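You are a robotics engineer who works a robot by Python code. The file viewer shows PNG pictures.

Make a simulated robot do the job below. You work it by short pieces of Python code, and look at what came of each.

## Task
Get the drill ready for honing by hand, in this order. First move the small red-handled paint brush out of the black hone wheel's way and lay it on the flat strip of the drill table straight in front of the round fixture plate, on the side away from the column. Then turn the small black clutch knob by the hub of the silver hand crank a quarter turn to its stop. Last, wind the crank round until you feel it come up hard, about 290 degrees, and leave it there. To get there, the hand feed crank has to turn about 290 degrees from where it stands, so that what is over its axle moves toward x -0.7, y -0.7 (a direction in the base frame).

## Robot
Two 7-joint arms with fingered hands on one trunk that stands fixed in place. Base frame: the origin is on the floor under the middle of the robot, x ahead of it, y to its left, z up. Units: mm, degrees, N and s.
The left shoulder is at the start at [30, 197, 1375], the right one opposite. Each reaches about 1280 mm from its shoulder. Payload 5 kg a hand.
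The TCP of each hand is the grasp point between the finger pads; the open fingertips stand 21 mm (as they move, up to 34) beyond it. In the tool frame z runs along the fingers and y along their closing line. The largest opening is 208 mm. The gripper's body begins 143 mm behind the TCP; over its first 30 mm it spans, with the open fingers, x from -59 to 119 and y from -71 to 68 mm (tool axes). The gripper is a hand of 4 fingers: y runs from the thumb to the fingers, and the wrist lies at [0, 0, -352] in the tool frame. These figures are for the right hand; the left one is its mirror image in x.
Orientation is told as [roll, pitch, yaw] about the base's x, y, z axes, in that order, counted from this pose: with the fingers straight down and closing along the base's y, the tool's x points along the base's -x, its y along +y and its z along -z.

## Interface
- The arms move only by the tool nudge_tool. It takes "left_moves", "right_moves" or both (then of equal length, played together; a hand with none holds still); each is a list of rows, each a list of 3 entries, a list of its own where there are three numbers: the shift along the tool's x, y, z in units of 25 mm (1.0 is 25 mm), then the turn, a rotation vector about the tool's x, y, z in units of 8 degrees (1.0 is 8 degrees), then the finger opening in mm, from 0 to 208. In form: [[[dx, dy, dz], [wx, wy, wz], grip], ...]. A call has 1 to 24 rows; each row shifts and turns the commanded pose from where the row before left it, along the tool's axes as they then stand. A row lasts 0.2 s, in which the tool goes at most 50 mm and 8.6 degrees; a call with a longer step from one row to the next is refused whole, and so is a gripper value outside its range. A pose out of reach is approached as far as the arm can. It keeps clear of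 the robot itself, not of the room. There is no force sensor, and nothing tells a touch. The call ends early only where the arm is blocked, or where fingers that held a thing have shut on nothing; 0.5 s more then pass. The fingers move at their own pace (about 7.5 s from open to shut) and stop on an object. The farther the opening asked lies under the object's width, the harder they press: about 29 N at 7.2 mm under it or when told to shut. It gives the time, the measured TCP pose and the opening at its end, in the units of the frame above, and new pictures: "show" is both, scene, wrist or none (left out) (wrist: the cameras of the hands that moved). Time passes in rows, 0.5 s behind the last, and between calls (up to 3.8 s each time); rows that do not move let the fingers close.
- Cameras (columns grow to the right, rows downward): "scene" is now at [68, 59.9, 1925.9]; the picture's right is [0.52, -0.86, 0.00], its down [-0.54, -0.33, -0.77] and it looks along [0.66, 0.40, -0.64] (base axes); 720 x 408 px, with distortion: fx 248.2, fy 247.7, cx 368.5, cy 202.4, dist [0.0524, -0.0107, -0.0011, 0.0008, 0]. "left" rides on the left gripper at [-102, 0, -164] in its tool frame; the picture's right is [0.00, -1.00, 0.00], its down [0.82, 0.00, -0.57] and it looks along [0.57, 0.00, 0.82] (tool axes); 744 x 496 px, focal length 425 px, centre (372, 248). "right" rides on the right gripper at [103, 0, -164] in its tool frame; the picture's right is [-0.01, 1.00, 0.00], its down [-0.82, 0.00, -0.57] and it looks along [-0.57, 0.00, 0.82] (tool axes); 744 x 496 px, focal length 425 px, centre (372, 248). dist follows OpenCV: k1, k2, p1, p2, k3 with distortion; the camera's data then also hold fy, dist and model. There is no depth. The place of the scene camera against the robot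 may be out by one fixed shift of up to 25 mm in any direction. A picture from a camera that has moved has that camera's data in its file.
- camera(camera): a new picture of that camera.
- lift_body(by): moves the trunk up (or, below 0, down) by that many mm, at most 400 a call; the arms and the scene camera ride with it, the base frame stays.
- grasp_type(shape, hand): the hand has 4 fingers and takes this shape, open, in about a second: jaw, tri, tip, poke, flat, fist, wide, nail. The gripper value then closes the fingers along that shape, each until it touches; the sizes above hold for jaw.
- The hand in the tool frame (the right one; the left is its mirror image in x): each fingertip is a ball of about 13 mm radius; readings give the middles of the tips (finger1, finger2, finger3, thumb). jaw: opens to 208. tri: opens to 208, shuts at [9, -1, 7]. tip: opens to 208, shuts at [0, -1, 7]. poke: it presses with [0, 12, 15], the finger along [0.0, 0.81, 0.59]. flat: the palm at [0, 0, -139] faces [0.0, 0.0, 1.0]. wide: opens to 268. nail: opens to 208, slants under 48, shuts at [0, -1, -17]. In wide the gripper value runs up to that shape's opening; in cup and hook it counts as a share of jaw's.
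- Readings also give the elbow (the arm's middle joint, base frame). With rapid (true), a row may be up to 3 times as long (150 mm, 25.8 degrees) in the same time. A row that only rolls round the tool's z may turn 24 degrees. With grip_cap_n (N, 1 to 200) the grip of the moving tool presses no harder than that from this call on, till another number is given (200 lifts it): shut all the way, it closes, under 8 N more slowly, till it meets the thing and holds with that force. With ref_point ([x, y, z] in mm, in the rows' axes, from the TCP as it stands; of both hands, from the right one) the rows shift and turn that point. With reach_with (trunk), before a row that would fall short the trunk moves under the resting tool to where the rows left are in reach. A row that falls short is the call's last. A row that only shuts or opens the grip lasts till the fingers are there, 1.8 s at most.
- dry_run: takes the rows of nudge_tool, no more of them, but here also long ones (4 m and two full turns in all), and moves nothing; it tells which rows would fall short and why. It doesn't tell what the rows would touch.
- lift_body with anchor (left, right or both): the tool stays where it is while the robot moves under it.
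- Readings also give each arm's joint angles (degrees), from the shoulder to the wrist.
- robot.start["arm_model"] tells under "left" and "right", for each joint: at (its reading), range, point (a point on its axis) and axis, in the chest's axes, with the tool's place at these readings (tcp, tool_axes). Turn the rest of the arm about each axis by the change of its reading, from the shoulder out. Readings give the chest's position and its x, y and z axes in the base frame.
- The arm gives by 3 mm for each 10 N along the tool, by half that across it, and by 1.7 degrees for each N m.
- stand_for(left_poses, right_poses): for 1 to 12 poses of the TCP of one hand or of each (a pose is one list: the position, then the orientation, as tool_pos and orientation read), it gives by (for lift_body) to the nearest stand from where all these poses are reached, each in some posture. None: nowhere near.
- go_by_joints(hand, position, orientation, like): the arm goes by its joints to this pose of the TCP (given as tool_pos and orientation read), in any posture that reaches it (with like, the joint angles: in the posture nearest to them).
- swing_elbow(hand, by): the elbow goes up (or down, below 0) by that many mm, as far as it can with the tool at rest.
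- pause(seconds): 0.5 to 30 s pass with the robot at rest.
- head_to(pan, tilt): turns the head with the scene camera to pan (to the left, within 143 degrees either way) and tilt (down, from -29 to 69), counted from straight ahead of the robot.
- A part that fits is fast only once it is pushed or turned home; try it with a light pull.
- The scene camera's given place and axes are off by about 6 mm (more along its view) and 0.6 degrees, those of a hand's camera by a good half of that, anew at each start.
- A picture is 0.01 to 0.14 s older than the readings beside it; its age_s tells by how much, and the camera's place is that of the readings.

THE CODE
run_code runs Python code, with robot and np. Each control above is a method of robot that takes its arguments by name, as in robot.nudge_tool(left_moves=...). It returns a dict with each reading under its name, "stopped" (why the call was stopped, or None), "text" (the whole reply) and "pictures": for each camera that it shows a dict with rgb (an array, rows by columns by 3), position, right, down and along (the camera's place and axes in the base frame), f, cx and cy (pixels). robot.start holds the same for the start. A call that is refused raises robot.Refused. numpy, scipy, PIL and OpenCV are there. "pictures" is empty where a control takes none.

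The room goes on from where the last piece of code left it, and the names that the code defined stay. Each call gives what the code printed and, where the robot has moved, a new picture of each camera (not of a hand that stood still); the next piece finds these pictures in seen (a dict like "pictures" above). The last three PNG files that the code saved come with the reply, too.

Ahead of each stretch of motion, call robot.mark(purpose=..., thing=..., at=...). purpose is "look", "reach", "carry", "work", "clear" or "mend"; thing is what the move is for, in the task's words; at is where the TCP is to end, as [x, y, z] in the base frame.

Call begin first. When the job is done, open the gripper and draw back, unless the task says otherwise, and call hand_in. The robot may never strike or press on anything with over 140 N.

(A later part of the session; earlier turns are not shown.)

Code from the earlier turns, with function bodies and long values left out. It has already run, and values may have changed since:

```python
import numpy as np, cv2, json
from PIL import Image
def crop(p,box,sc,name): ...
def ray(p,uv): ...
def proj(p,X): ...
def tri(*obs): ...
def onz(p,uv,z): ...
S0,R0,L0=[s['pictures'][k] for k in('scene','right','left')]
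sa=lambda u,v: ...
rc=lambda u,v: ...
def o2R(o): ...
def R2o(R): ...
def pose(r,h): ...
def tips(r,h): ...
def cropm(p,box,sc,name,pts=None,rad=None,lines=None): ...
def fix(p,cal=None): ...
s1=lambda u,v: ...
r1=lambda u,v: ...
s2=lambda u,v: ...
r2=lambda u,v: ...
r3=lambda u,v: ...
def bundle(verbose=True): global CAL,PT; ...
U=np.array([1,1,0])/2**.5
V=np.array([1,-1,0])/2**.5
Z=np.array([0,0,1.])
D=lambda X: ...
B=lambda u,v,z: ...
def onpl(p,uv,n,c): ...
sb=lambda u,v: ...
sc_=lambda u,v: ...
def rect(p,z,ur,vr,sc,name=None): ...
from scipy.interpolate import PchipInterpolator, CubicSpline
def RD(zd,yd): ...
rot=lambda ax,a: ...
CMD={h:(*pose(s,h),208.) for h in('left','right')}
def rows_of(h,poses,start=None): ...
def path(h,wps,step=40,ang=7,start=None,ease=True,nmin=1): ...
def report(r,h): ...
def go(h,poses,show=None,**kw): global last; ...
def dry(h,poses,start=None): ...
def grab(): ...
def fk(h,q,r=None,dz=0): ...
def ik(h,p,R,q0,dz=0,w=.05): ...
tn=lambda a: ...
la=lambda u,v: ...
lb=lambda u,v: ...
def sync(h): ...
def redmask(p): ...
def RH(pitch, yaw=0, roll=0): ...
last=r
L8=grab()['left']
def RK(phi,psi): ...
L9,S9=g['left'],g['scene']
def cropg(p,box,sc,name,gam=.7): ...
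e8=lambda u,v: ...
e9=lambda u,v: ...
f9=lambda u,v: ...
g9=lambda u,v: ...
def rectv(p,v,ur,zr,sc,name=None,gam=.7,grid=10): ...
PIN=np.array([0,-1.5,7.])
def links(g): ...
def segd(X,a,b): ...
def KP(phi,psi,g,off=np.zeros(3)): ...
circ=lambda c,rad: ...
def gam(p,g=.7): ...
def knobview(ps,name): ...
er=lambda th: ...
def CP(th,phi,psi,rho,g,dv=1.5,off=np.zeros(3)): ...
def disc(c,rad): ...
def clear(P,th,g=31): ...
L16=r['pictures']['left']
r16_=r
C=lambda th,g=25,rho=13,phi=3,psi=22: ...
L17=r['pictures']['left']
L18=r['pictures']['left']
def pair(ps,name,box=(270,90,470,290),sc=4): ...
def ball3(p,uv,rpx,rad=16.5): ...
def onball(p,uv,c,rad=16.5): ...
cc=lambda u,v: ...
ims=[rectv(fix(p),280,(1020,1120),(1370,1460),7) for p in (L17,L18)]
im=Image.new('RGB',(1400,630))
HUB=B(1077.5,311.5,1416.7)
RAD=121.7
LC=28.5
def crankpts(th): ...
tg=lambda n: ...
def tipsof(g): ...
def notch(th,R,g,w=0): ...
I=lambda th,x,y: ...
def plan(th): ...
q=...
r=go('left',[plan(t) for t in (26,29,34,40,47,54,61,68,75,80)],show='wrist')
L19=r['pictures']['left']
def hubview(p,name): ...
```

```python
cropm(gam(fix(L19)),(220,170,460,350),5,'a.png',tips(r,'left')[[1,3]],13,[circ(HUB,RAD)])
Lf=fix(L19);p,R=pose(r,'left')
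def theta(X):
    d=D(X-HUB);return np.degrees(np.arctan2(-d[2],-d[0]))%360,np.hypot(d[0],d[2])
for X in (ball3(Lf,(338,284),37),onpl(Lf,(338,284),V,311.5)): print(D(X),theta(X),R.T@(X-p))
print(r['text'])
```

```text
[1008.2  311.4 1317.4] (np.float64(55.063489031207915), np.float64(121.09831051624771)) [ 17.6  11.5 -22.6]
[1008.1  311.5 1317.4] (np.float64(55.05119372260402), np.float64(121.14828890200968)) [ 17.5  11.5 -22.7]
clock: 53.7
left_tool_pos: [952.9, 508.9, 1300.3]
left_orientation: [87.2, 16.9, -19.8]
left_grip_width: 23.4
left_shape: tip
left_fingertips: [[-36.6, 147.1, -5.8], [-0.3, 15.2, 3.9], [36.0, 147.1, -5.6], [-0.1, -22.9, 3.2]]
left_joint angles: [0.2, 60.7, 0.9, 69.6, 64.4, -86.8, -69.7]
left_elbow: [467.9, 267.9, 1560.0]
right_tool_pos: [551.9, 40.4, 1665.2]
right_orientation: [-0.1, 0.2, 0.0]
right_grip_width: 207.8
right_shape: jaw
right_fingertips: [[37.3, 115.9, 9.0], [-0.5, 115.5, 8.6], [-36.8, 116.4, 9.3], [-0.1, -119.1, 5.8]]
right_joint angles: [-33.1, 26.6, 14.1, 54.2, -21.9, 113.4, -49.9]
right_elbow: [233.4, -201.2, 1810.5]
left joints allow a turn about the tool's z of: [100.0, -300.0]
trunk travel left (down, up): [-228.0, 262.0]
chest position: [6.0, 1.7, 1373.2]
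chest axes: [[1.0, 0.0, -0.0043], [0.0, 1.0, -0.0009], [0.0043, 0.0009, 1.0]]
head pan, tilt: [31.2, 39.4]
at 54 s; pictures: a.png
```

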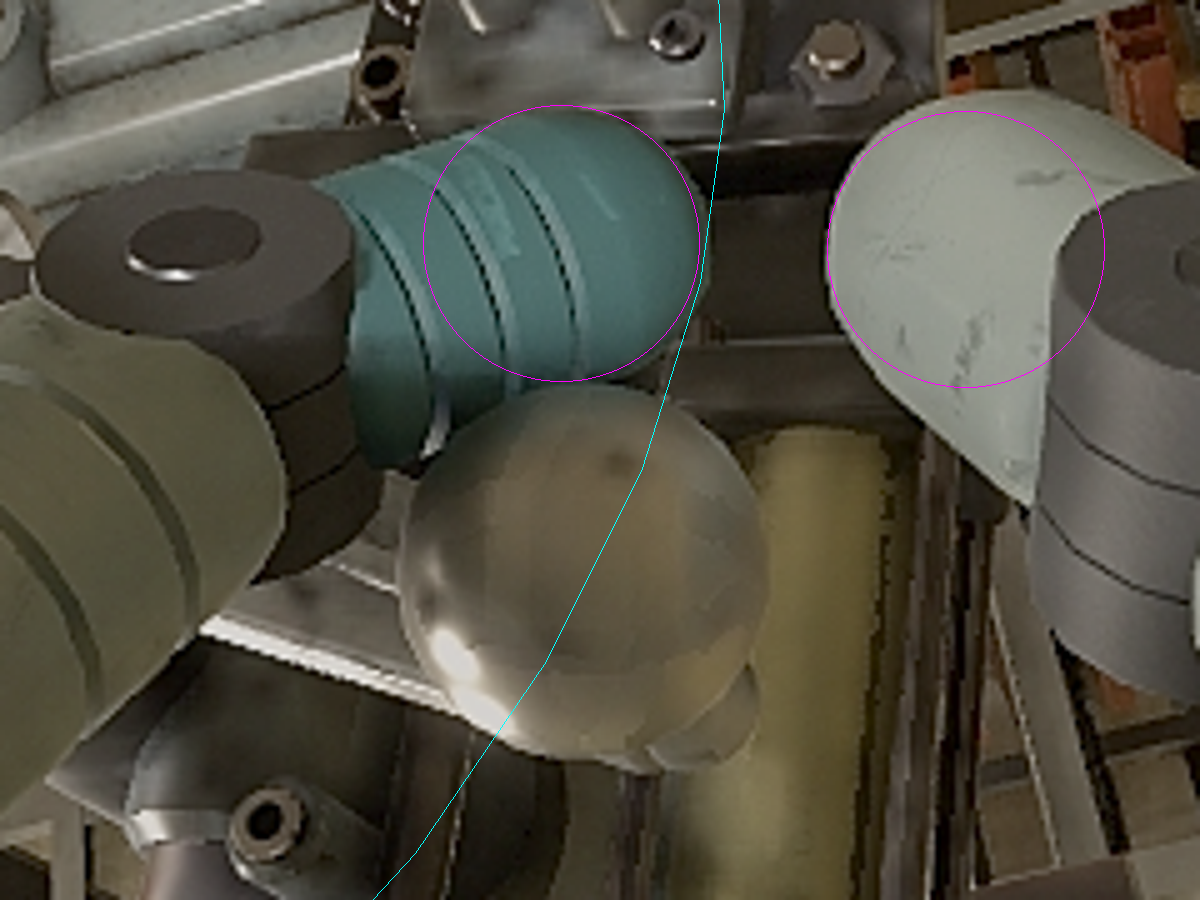

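```python
RAD=121.4
TS=150
def plan(th):
    phi=I(th,[55,150,200,270],[20,-28,-28,-32]);psi=I(th,[55,100,150,200,270],[24,22,16,22,30]);rho=I(th,[55,90,185,245],[17,21,18,-12])
    R=RK(phi,psi)@rot([0,0,1],rho)
    g=I(th,[TS,190,210],[0,44,50])
    if th<=TS: return (notch(th,R,g,0),R,g)
    p0,R0_,g0=plan(TS);rel=p0+R0_@tipsof(g0)[1]-(HUB+RAD*er(TS));w0=rel@V
    n0=np.degrees(np.arctan2(-rel@U,rel@Z))
    n=I(th,[TS,170,225,270],[n0,n0+4,200,228]);w=I(th,[TS,175,270],[w0,0,0])
    T=HUB+RAD*er(th)-np.sqrt(LC**2-w*w)*tg(n)+w*V
    return (T-R@tipsof(g)[1],R,g)
q=np.array(last['left_joint angles'])
for th in range(55,290,10):
    P=plan(th);X=P[1].T@(HUB+RAD*er(th)-P[0]);q,e=ik('left',P[0],P[1],q)
    print(th,D(P[0]),round(P[2]),X,[round(float(segd(X,a,b)),1) for a,b,r_ in links(P[2])][:5:3],clear(P,th,P[2]),q[[3,4,5,6]].round())
print(dry('left',[plan(t) for t in range(55,290,12)]))
for p_,uv in ((S0,(297,43)),(grab()['scene'],(300,59))): print(D(onpl(fix(p_),uv,U,985)))
```

```text
55 [ 982.3  314.3 1333.7] 0 [-11.1  -3.7  28.2] [28.4, 27.3] {'knob': 38.0, 'hub': 27.0, 'arm': 8.0, 'stem': 7.0, 'vmin': 293} [ 77.  76. -83. -86.]
65 [ 998.7  314.3 1319.6] 0 [-11.1  -3.7  28.2] [28.4, 27.3] {'knob': 37.0, 'hub': 27.0, 'arm': 8.0, 'stem': 7.0, 'vmin': 292} [ 77.  69. -84. -78.]
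75 [1017.2  314.3 1308.8] 0 [-11.1  -3.7  28.2] [28.4, 27.3] {'knob': 35.0, 'hub': 26.0, 'arm': 8.0, 'stem': 7.0, 'vmin': 292} [ 75.  63. -86. -73.]
85 [1037.1  314.2 1301.5] 0 [-11.   -3.7  28.2] [28.4, 27.3] {'knob': 33.0, 'hub': 26.0, 'arm': 8.0, 'stem': 7.0, 'vmin': 292} [ 72.  58. -87. -68.]
95 [1057.7  314.2 1298. ] 0 [-10.8  -3.7  28.3] [28.4, 27.3] {'knob': 31.0, 'hub': 25.0, 'arm': 8.0, 'stem': 7.0, 'vmin': 292} [ 67.  54. -88. -64.]
105 [1078.5  314.1 1298.6] 0 [-10.5  -3.7  28.5] [28.4, 27.2] {'knob': 28.0, 'hub': 24.0, 'arm': 8.0, 'stem': 7.0, 'vmin': 292} [ 61.  51. -89. -61.]
115 [1098.5  314.  1303.1] 0 [-9.9 -3.7 28.7] [28.4, 27.2] {'knob': 24.0, 'hub': 24.0, 'arm': 9.0, 'stem': 7.0, 'vmin': 292} [ 55.  48. -88. -59.]
125 [1117.1  313.8 1311.4] 0 [-9.2 -3.8 29. ] [28.4, 27.2] {'knob': 20.0, 'hub': 24.0, 'arm': 9.0, 'stem': 7.0, 'vmin': 291} [ 51.  45. -87. -58.]
135 [1133.6  313.7 1323.4] 0 [-8.6 -3.8 29.3] [28.4, 27.2] {'knob': 14.0, 'hub': 23.0, 'arm': 9.0, 'stem': 7.0, 'vmin': 290} [ 46.  43. -85. -57.]
145 [1147.4  313.6 1338.7] 0 [-8.1 -3.8 29.4] [28.4, 27.2] {'knob': 10.0, 'hub': 24.0, 'arm': 9.0, 'stem': 7.0, 'vmin': 289} [ 43.  42. -83. -57.]
155 [1156.6  315.8 1360.1] 8 [-7.2 -7.9 29.8] [33.8, 27.2] {'knob': 8.0, 'hub': 32.0, 'arm': 9.0, 'stem': 7.0, 'vmin': 291} [ 41.  42. -81. -58.]
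165 [1162.   320.  1385.4] 22 [ -5.3 -14.5  30.1] [44.7, 27.2] {'knob': 12.0, 'hub': 41.0, 'arm': 10.0, 'stem': 9.0, 'vmin': 295} [ 38.  42. -80. -60.]
175 [1165.2  322.5 1410.1] 33 [ -4.4 -18.7  29.5] [53.0, 27.2] {'knob': 23.0, 'hub': 48.0, 'arm': 10.0, 'stem': 9.0, 'vmin': 296} [ 35.  43. -79. -63.]
185 [1167.6  323.4 1432.5] 41 [ -3.3 -19.   27.4] [56.2, 27.3] {'knob': 28.0, 'hub': 55.0, 'arm': 10.0, 'stem': 9.0, 'vmin': 296} [ 30.  45. -78. -66.]
195 [1168.6  323.1 1453.1] 46 [ -1.6 -16.9  23.5] [55.3, 27.5] {'knob': 24.0, 'hub': 50.0, 'arm': 10.0, 'stem': 10.0, 'vmin': 296} [ 25.  46. -76. -68.]
205 [1166.8  321.3 1473.4] 49 [ -0.3 -14.8  18.3] [53.5, 27.8] {'knob': 21.0, 'hub': 44.0, 'arm': 11.0, 'stem': 10.0, 'vmin': 296} [ 22.  46. -76. -67.]
215 [1161.3  318.2 1492.2] 50 [ -0.  -12.7  12.8] [51.0, 28.1] {'knob': 18.0, 'hub': 42.0, 'arm': 11.0, 'stem': 10.0, 'vmin': 284} [ 23.  47. -77. -63.]
225 [1150.7  314.4 1509.1] 50 [ -1.  -11.8   8.4] [49.8, 28.3] {'knob': 15.0, 'hub': 42.0, 'arm': 11.0, 'stem': 10.0, 'vmin': 268} [ 27.  46. -80. -56.]
235 [1136.   310.3 1522.9] 50 [ -2.9 -11.7   5.2] [49.8, 28.5] {'knob': 13.0, 'hub': 44.0, 'arm': 11.0, 'stem': 10.0, 'vmin': 251} [ 32.  46. -83. -48.]
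245 [1118.7  306.2 1533.3] 50 [ -4.9 -12.    2.4] [50.5, 28.6] {'knob': 12.0, 'hub': 46.0, 'arm': 11.0, 'stem': 10.0, 'vmin': 235} [ 37.  46. -86. -40.]
255 [1100.8  306.3 1542. ] 50 [ -3.5 -12.1   0.1] [50.8, 28.8] {'knob': 11.0, 'hub': 46.0, 'arm': 10.0, 'stem': 10.0, 'vmin': 236} [ 40.  46. -89. -40.]
265 [1081.2  306.5 1546.9] 50 [ -2.4 -12.3  -1.6] [51.2, 28.9] {'knob': 11.0, 'hub': 47.0, 'arm': 10.0, 'stem': 11.0, 'vmin': 236} [ 43.  46. -92. -39.]
275 [1060.5  306.5 1547.5] 50 [ -1.9 -12.4  -2.3] [51.5, 28.9] {'knob': 11.0, 'hub': 48.0, 'arm': 8.0, 'stem': 11.0, 'vmin': 237} [ 48.  47. -96. -37.]
285 [1039.7  306.5 1543.8] 50 [ -1.9 -12.4  -2.3] [51.5, 28.9] {'knob': 11.0, 'hub': 49.0, 'arm': 7.0, 'stem': 11.0, 'vmin': 237} [ 53.  47. -99. -35.]
every row is in reach
left fingertips at the last pose, as now bent (base frame): [[905.0, 459.0, 1671.0], [949.0, 522.0, 1557.0], [844.0, 486.0, 1639.0], [967.0, 531.0, 1531.0]]
[ 985.    22.8 1816.9]
[ 985.    27.5 1776.1]
at 54 s; pictures: scene
```

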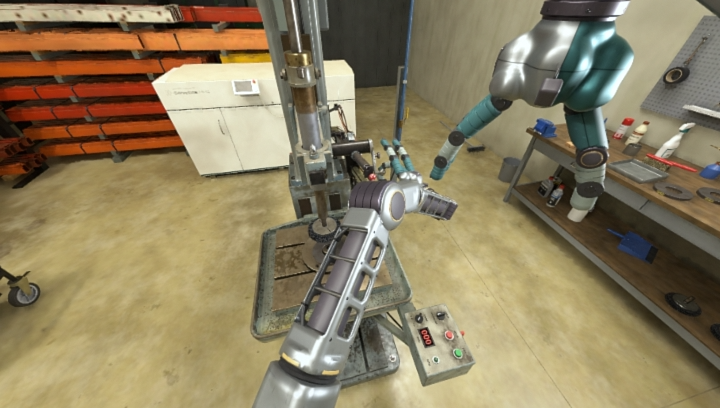

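```python
p,R,_=CMD['left']
Pn=plan(55);Ppre=(Pn[0]-7*tg(70),Pn[1],0)
robot.mark(purpose='mend',thing='silver hand crank',at=Ppre[0].tolist())
Rmid=RK(10,25)@rot([0,0,1],16)
Wm=(HUB+RAD*er(55)+3*V-Rmid@PIN,Rmid,46)
P=[(p,R,46)]+path('left',[Wm,(Ppre[0],Ppre[1],46)],step=11,ang=4,start=(p,R,46))+[Ppre]
r=go('left',P,show='wrist');L20=r['pictures']['left'];r20_=r
cropm(gam(fix(L20)),(250,100,490,280),5,'a.png',tips(r,'left')[[1,3]],13,[circ(HUB,RAD),circ(HUB+RAD*er(55),16.5)])
```

```text
left t 58.5 stopped None D [ 975.7  314.9 1337.1] err [-0.   0.6  1. ] rot err [ 0.  -0.   0.5] grip 0.0 
  q [-0.5, 49.0, 7.9, 77.5, 77.0, -83.8, -85.4] elbow [ 496.6   96.7 1642.7] chest [5.7, 1.5, 1373.2] 
  tips [[-37.0, 161.9, -17.1], [0.6, 10.0, 7.8], [36.5, 155.6, -12.2], [-0.2, -14.6, 4.7]]
at 59 s; pictures: scene, left, a.png
```

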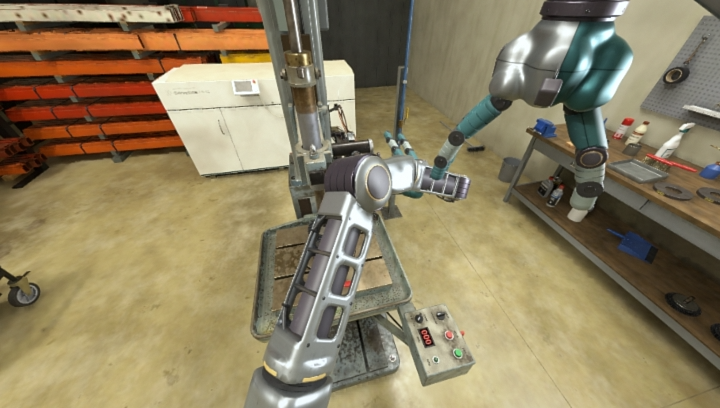

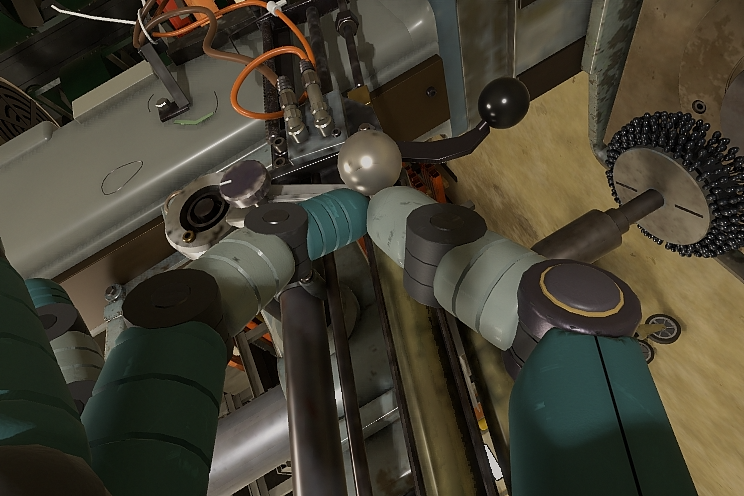

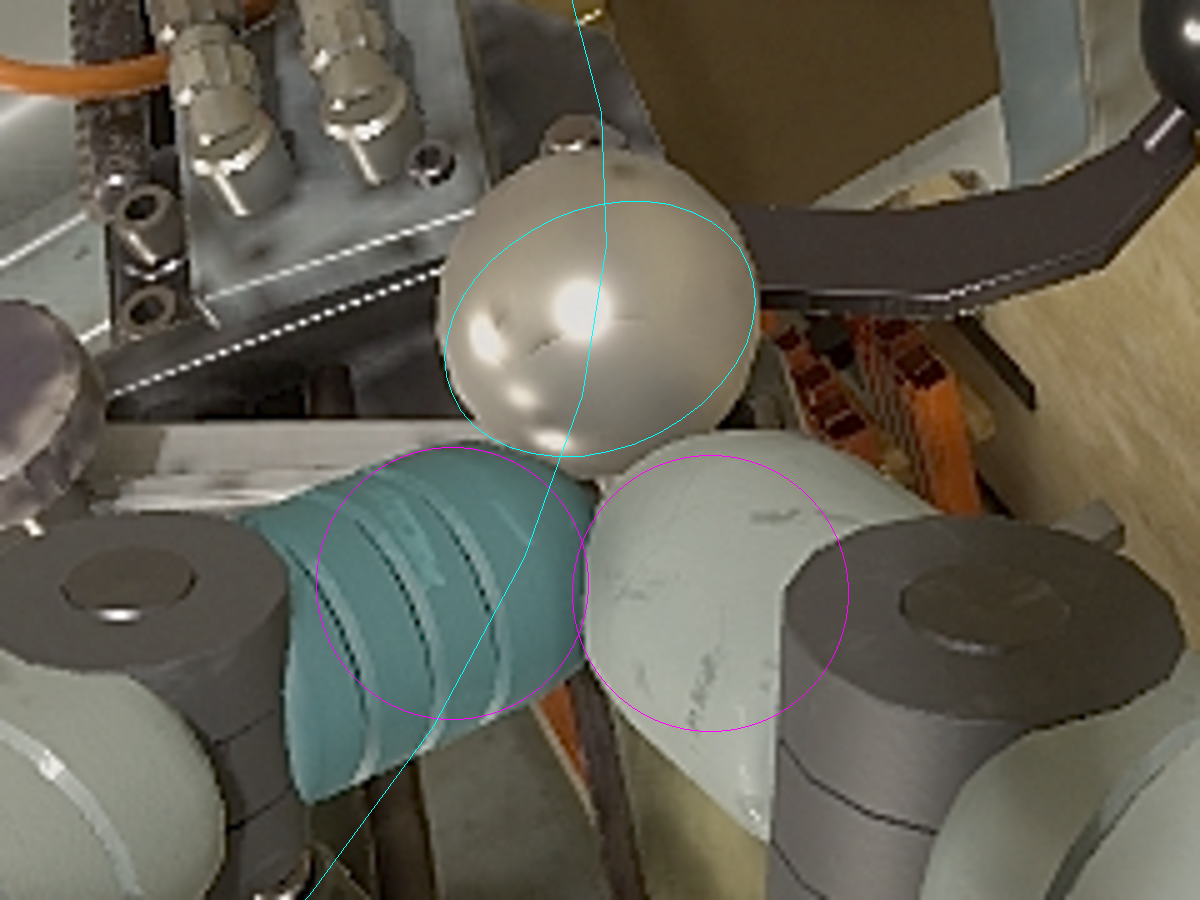

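```python
robot.mark(purpose='work',thing='silver hand crank',at=plan(275)[0].tolist())
r=go('left',[plan(t) for t in (55,59,64,69,74,79,84,89,93,96)],show='wrist');L21=r['pictures']['left'];r21_=r
cropm(gam(fix(L21)),(250,100,490,280),5,'a.png',tips(r,'left')[[1,3]],13,[circ(HUB,RAD),circ(HUB+RAD*er(96),16.5)])
```

```text
left t 61.0 stopped None D [1056.8  315.2 1299.3] err [-3.   1.   1.4] rot err [-0.1  0.5  0.1] grip 0.0 
  q [0.7, 66.6, -5.4, 67.0, 54.7, -89.0, -62.8] elbow [ 524.8  161.8 1510.5] chest [4.7, 0.5, 1372.8] 
  tips [[-37.0, 153.5, -9.8], [0.0, 11.2, 7.9], [36.5, 155.6, -12.2], [0.0, -12.7, 5.2]]
at 61 s; pictures: scene, left, a.png
```

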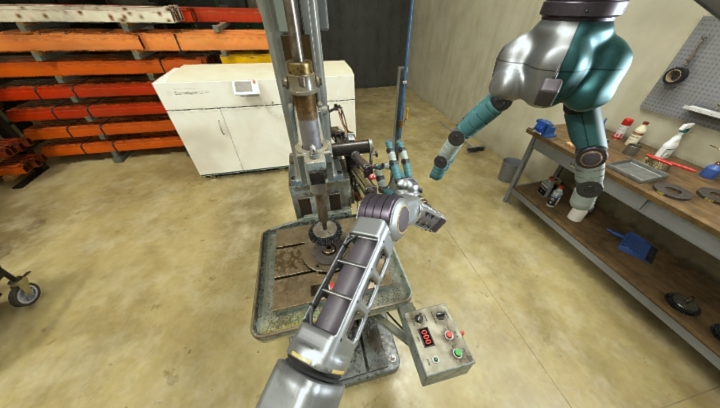

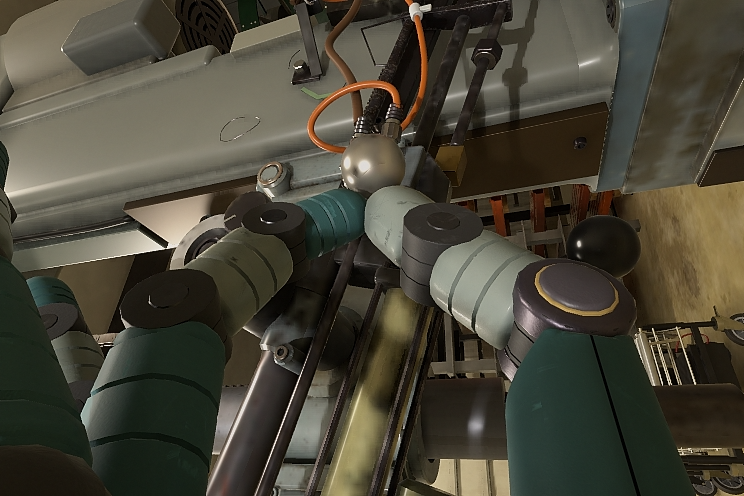

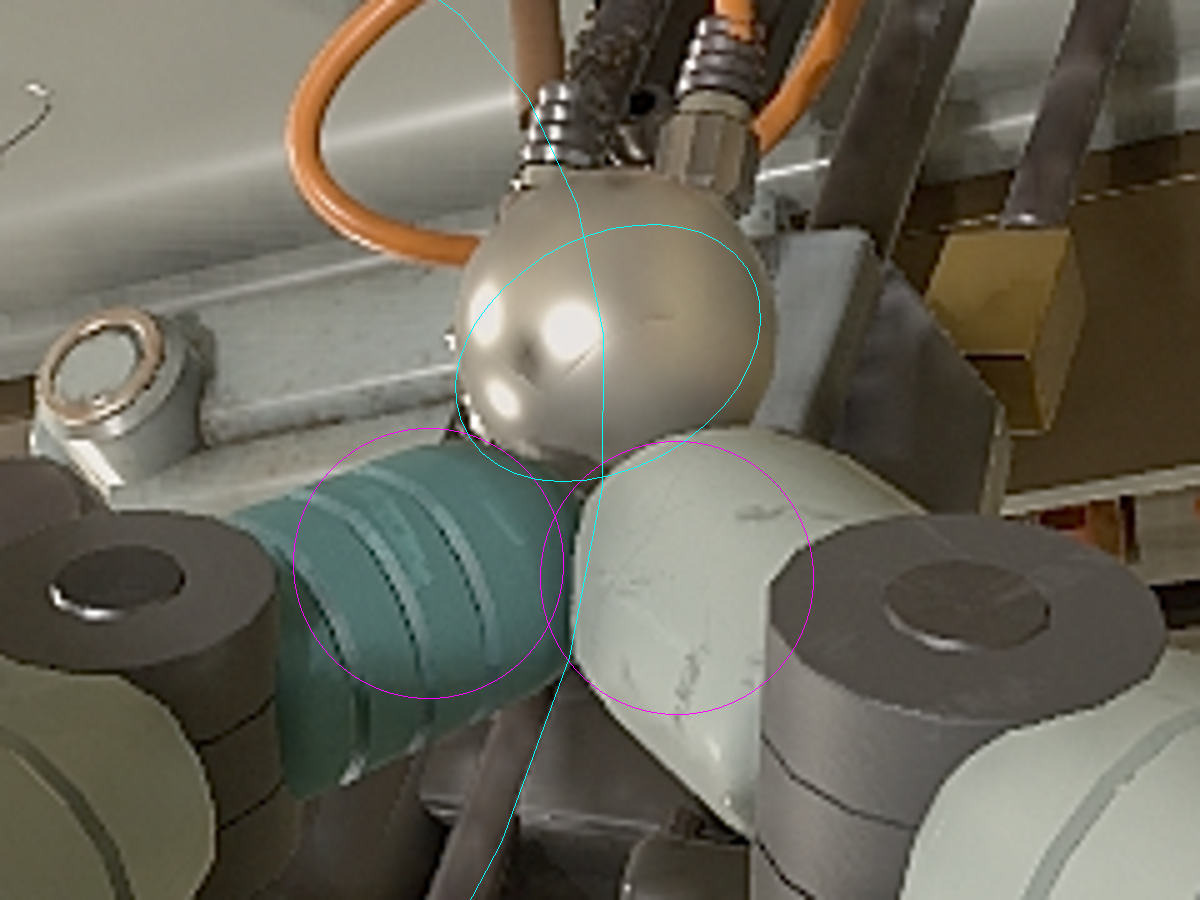

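```python
r=go('left',[plan(t) for t in (100,106,112,118,124,130,136,142,147,150)],show='wrist');L22=r['pictures']['left'];r22_=r
cropm(gam(fix(L22)),(250,100,490,280),5,'a.png',tips(r,'left')[[1,3]],13,[circ(HUB,RAD),circ(HUB+RAD*er(150),16.5)])
```

```text
left t 63.5 stopped None D [1149.5  317.9 1344.6] err [-3.7  4.4 -2.9] rot err [ 0.1 -0.   0.2] grip 0.0 
  q [6.1, 78.3, -13.7, 43.7, 42.5, -82.9, -56.6] elbow [ 546.8  163.4 1407.7] chest [5.0, 0.8, 1373.2] 
  tips [[-37.0, 153.5, -9.8], [0.0, 11.2, 7.9], [36.5, 155.6, -12.2], [-0.6, -13.9, 6.4]]
at 63 s; pictures: scene, left, a.png
```

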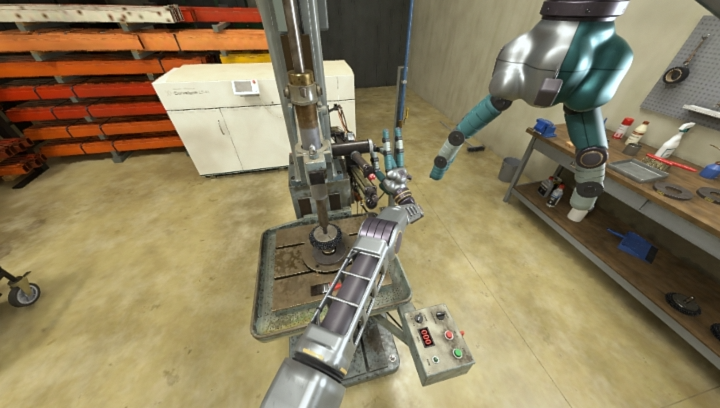

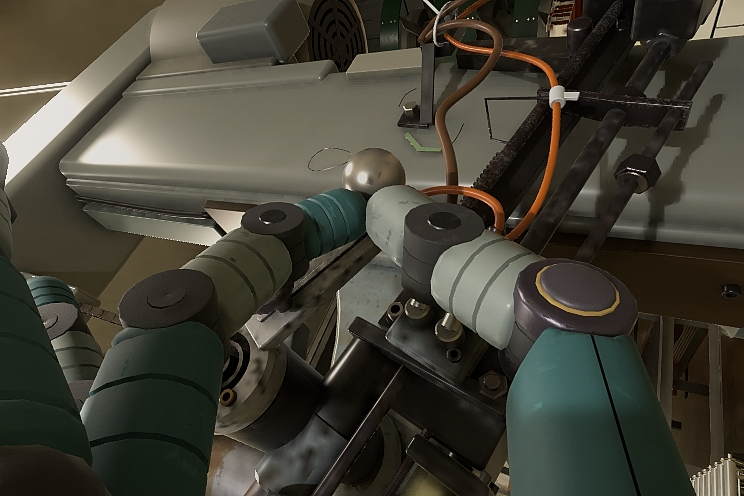

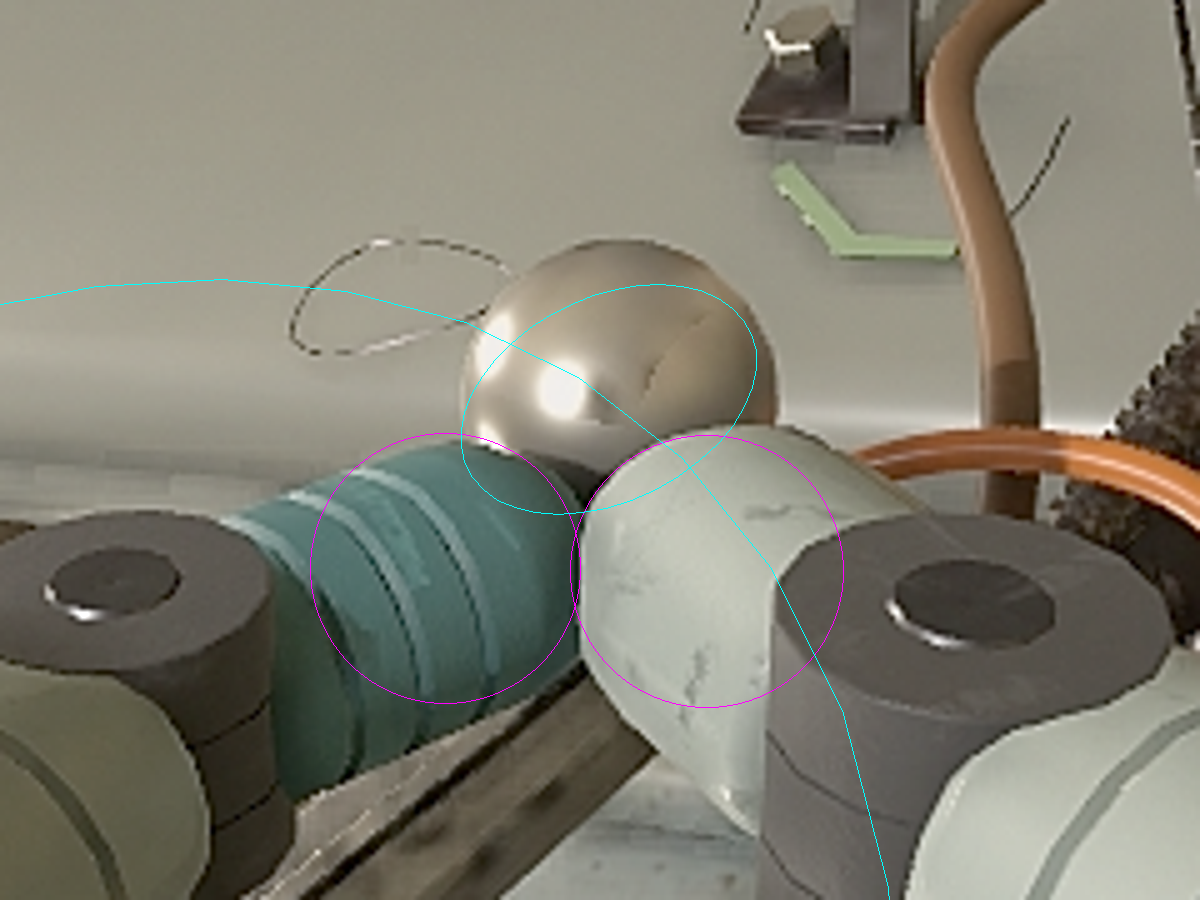

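```python
p0,R0_,g0=plan(150);rel=p0+R0_@tipsof(0)[1]-(HUB+RAD*er(150));w0=rel@V;n0=np.degrees(np.arctan2(-rel@U,rel@Z));print(n0,w0)
def plan2(th,g=50):
    phi=I(th,[150,200,270],[-28,-26,-32]);psi=I(th,[150,200,270],[16,20,30]);rho=I(th,[150,188,245],[20,18,-12])
    R=RK(phi,psi)@rot([0,0,1],rho)
    n=I(th,[150,170,225,270],[n0,n0-2,196,230]);w=I(th,[150,180,270],[w0,-2,-1])
    T=HUB+RAD*er(th)-np.sqrt(LC**2-w*w)*tg(n)+w*V
    return (T-R@tipsof(g)[1],R,50)
ths=[152,155,159,163,167,172,177,182,187,192,197,200]
r=go('left',[plan2(t,min(50,5.6*(k+1))) for k,t in enumerate(ths)],show='wrist');L23=r['pictures']['left'];r23_=r
cropm(gam(fix(L23)),(250,100,490,280),5,'a.png',tips(r,'left')[[1,3]],13,[circ(HUB,RAD),circ(HUB+RAD*er(200),16.5)])
hubview(L23,'b.png')
```

```text
134.0470790663384 -4.0659009436834
left t 66.3 stopped None D [1164.4  319.8 1458.1] err [-0.8 -1.7 -7.5] rot err [ 0.1 -1.2  0.9] grip 46.6 
  q [3.8, 72.7, -10.2, 38.5, 47.1, -78.4, -65.1] elbow [ 543.9  162.5 1457.6] chest [6.3, 1.7, 1372.2] 
  tips [[-37.2, 160.9, -17.2], [-0.3, 38.5, 8.8], [37.4, 161.0, -16.0], [-0.5, -33.3, 3.5]]
at 66 s; pictures: scene, left, a.png, b.png
```

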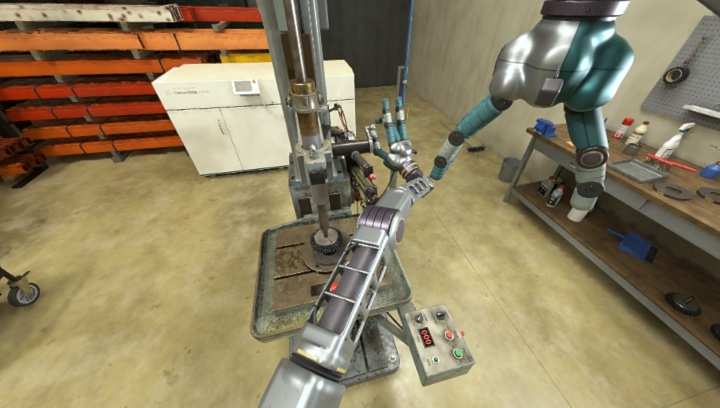

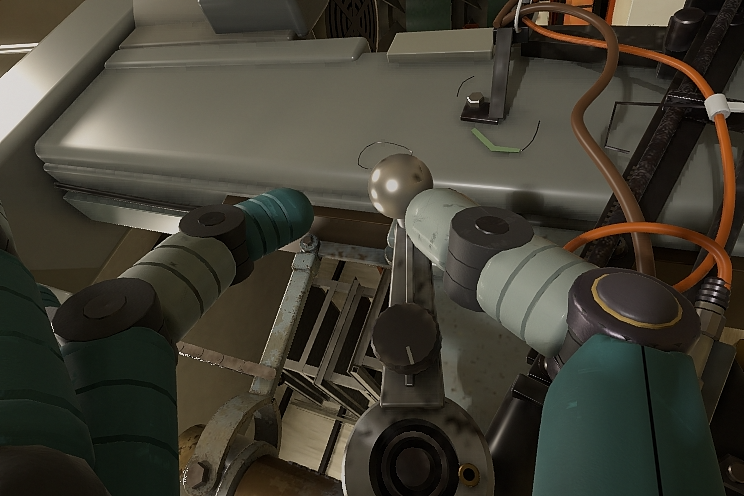

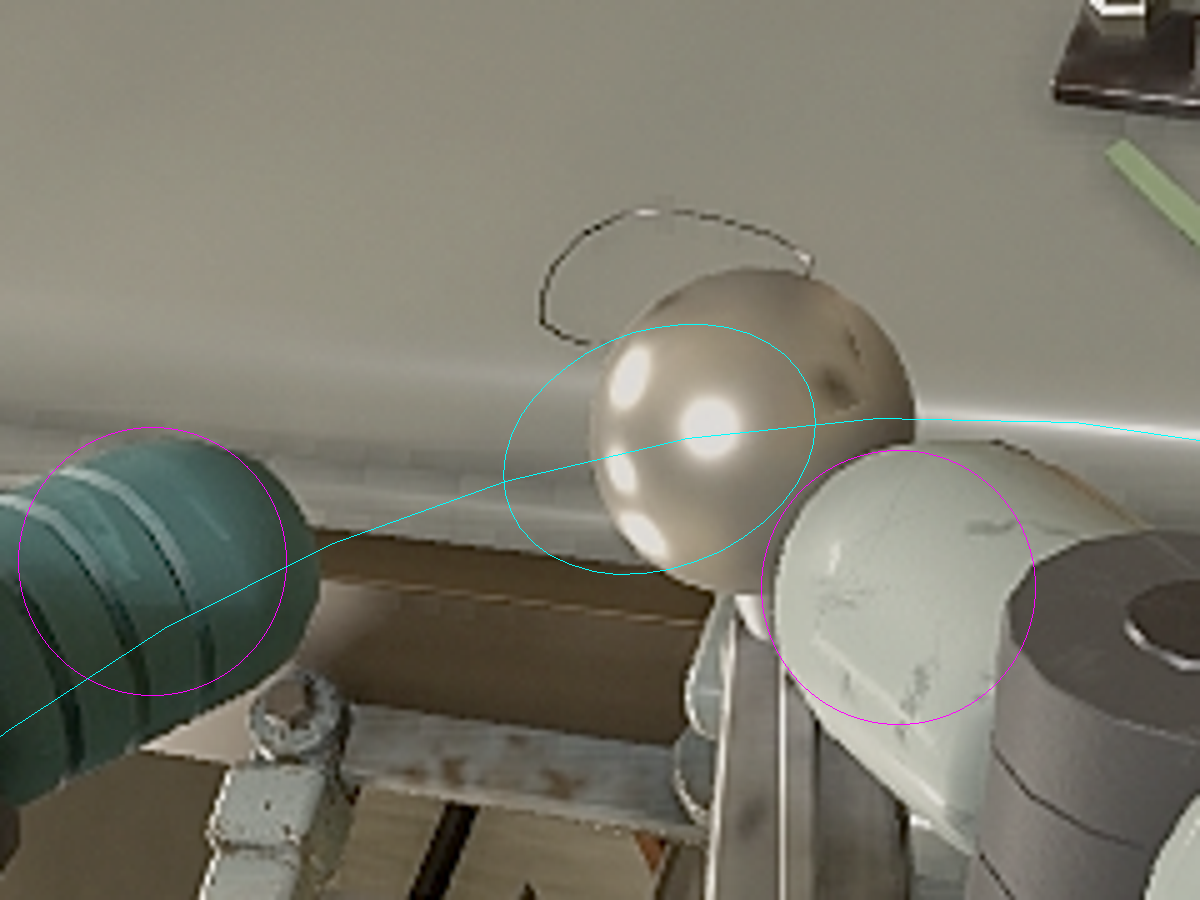

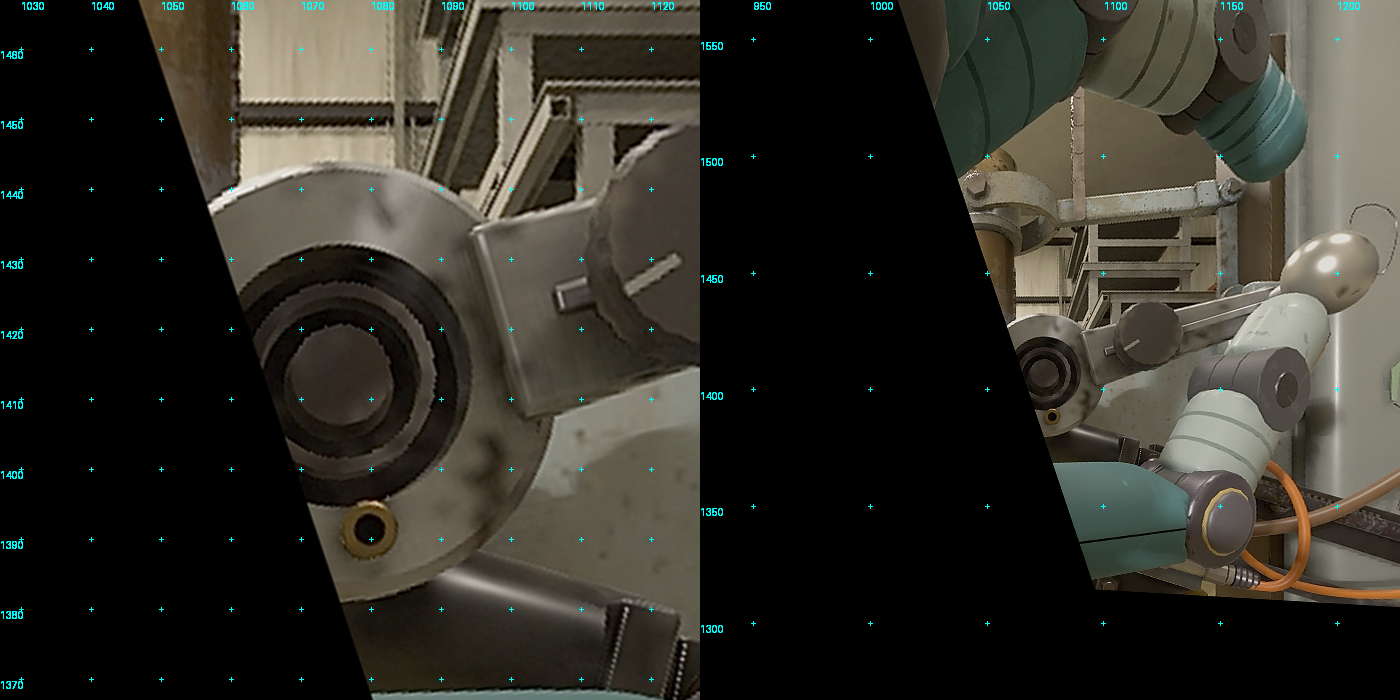

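```python
def plan3(th,n=None,gap=0):
    phi=I(th,[150,200,270],[-28,-26,-34]);psi=I(th,[150,200,270],[16,20,30]);rho=I(th,[150,188,245],[20,18,-12])
    R=RK(phi,psi)@rot([0,0,1],rho)
    if n is None: n=190+.55*(th-197)
    T=HUB+RAD*er(th)-(LC+gap)*tg(n)-.5*V
    return (T-R@tipsof(50)[1],R,50)
P=[plan3(198,172),plan3(197,184)]+[plan3(t) for t in (200,205,211,217,223,229,235,241,247,252,255)]
print(dry('left',P+[plan3(270),plan3(285)]).split('\n')[0]);print([clear(plan3(t),t-2,50)['knob'] for t in range(200,290,10)])
```

```text
every row is in reach
[28.0, 21.0, 15.0, 11.0, 10.0, 10.0, 10.0, 10.0, 11.0]
at 66 s; pictures: scene
```

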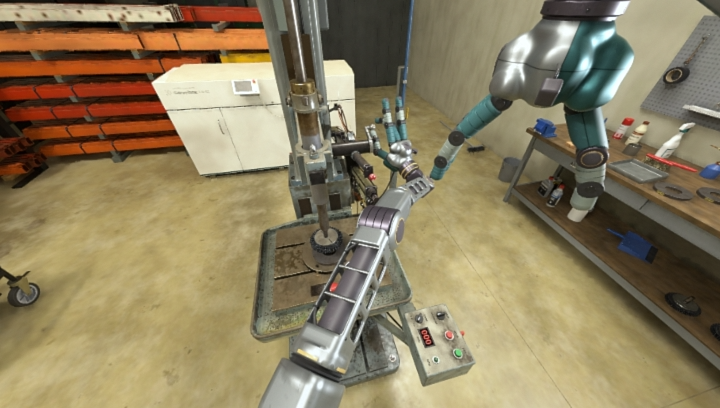

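```python
r=go('left',P,show='wrist');L24=r['pictures']['left'];r24_=r
cropm(gam(fix(L24)),(280,120,520,300),5,'a.png',tips(r,'left')[[1,3]],13,[circ(HUB,RAD),circ(HUB+RAD*er(255),16.5)])
hubview(L24,'b.png')
```

```text
left t 69.6 stopped None D [1103.7  305.  1542.8] err [ 2.6 -0.6  0.6] rot err [-0.2 -0.1  0.1] grip 48.3 
  q [1.0, 67.2, -7.0, 43.1, 45.8, -89.5, -38.1] elbow [ 529.3  161.1 1506.4] chest [7.8, 3.6, 1373.2] 
  tips [[-37.2, 160.9, -17.2], [-0.3, 38.5, 8.8], [37.0, 163.7, -19.5], [0.2, -39.5, 5.2]]
at 70 s; pictures: scene, left, a.png, b.png
```

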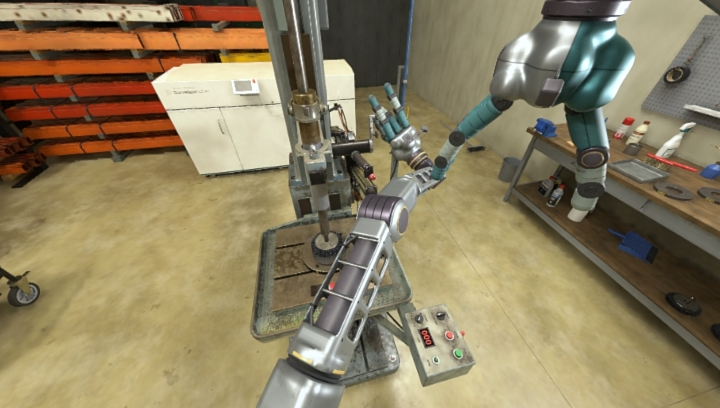

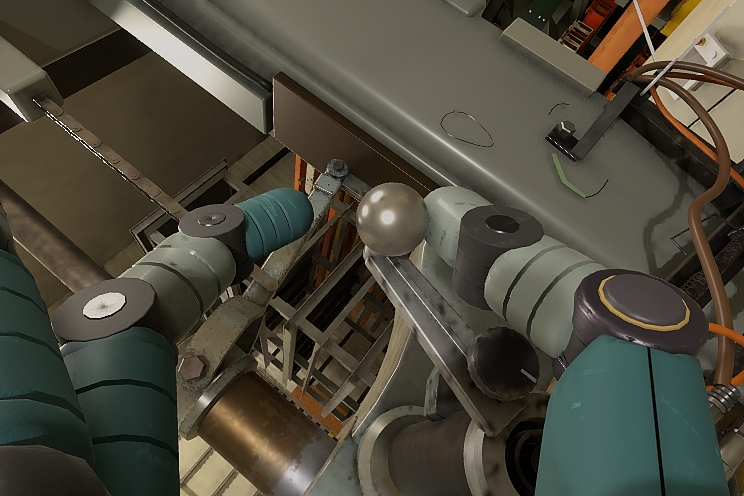

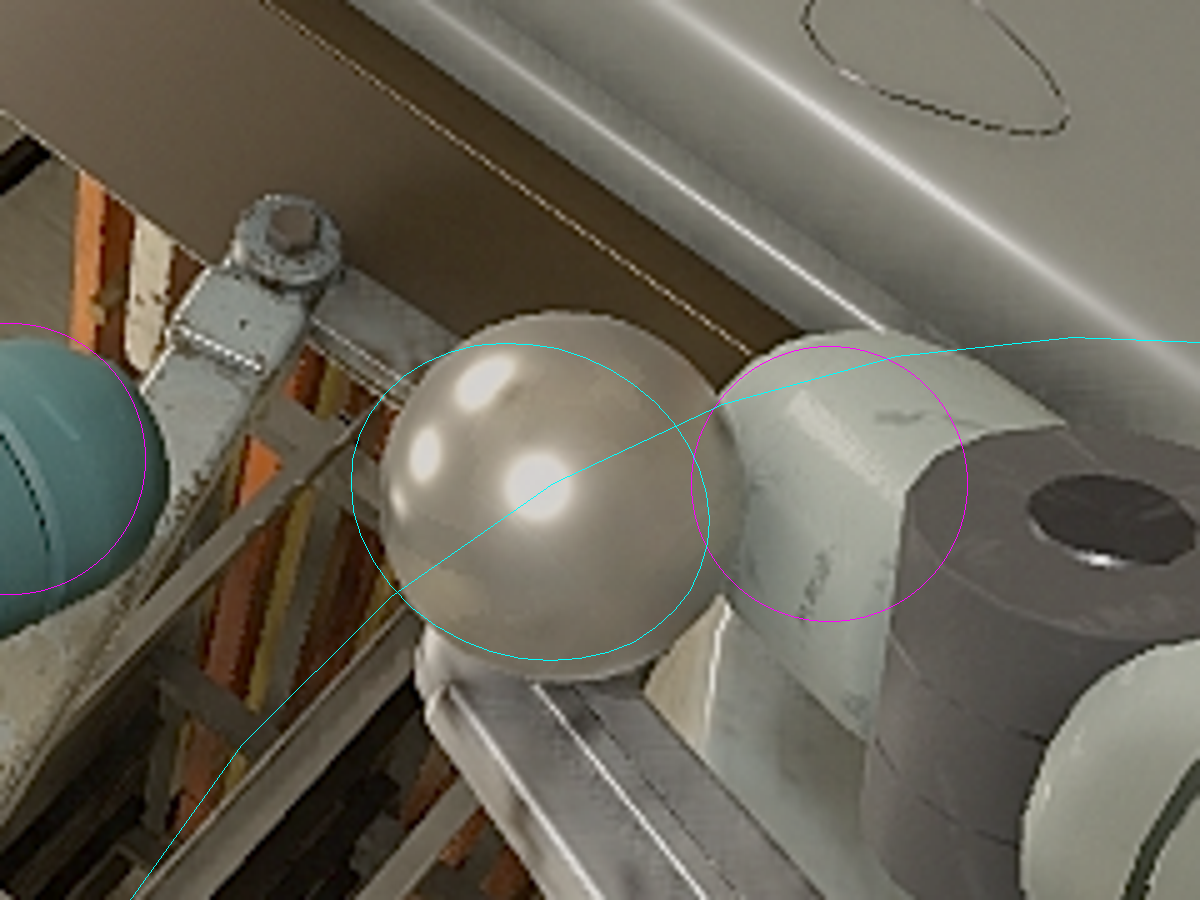

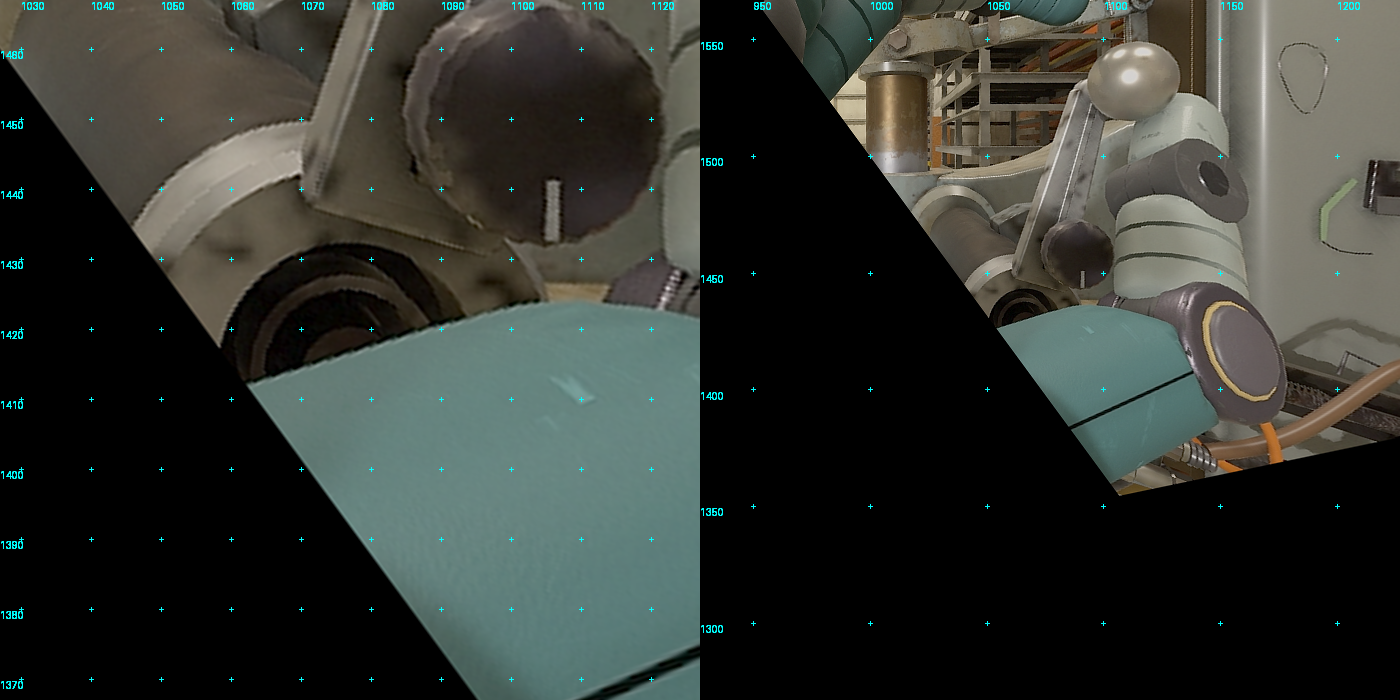

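```python
r=go('left',[plan3(t) for t in (258,262,266,270,273,276,278)],show='wrist');L25=r['pictures']['left'];r25_=r
def topview(ps,name):
    ims=[rectv(fix(p),310,(1030,1140),(1425,1565),6,gam=.6) for p in ps]
    im=Image.new('RGB',(660*len(ims),840));[im.paste(i,(660*k,0)) for k,i in enumerate(ims)];im.save(name)
topview([L24,L25],'a.png')
```

```text
left t 71.5 stopped None D [1062.   305.  1544.8] err [ 6.7 -1.1 -3.5] rot err [ 0.2 -0.1  0.3] grip 51.7 
  q [-1.1, 65.7, -7.2, 48.4, 46.3, -96.8, -35.6] elbow [ 516.4  166.9 1524. ] chest [8.6, 4.0, 1373.3] 
  tips [[-37.2, 160.9, -17.2], [-0.3, 38.5, 8.8], [37.0, 163.7, -19.5], [0.1, -45.8, 6.1]]
at 71 s; pictures: scene, left, a.png
```

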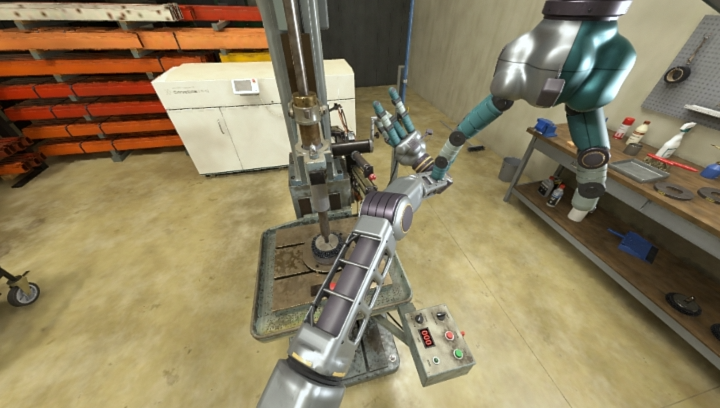

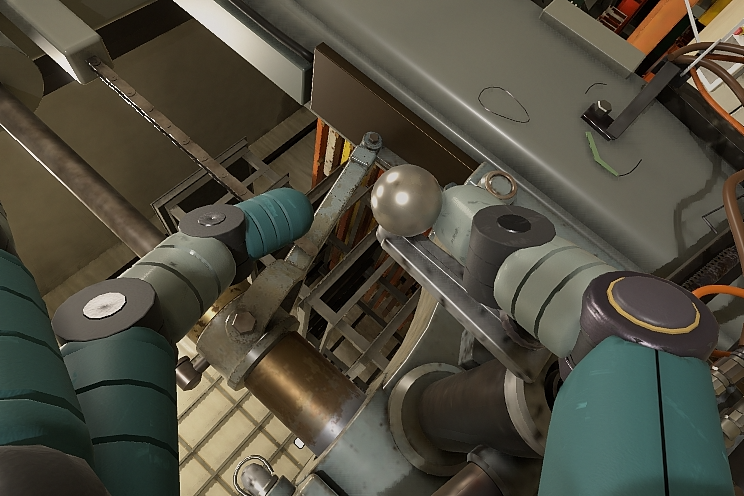

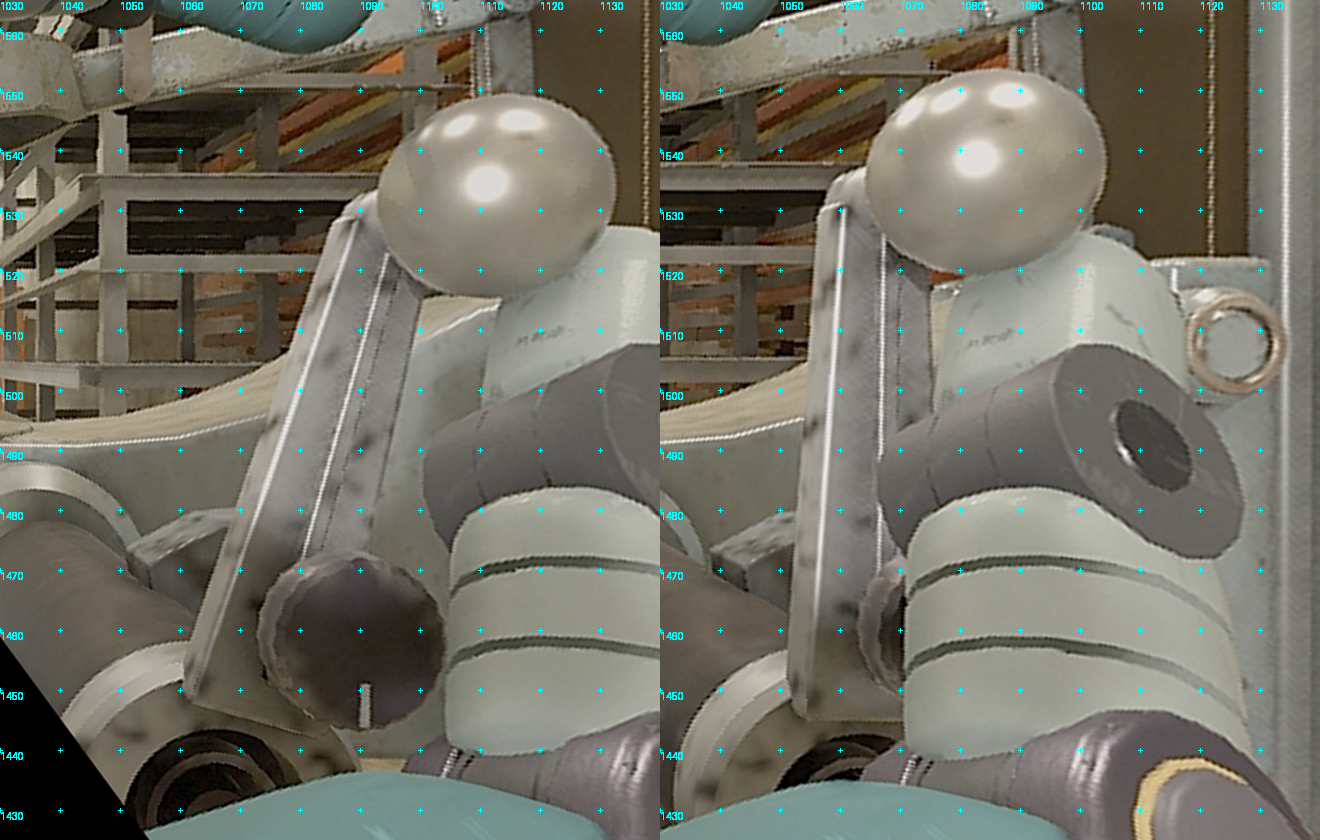

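```python
S25=grab()['scene']
r=go('left',[plan3(279.5,237),plan3(281,239)],show='wrist');L26=r['pictures']['left'];r26_=r
topview([L25,L26],'a.png')
crop(S25,(290,200,380,300),10,'b.png')
```

```text
left t 72.4 stopped None D [1057.3  302.6 1542.5] err [ 7.1 -3.5 -6.6] rot err [ 0.3 -0.6  0.4] grip 50.6 
  q [-1.3, 65.0, -7.0, 50.2, 46.6, -97.6, -35.4] elbow [ 515.6  162.4 1531.8] chest [9.0, 4.5, 1373.3] 
  tips [[-37.2, 160.9, -17.2], [-0.3, 38.5, 8.8], [37.0, 163.7, -19.5], [0.3, -44.4, 6.5]]
at 72 s; pictures: scene, left, a.png, b.png
```

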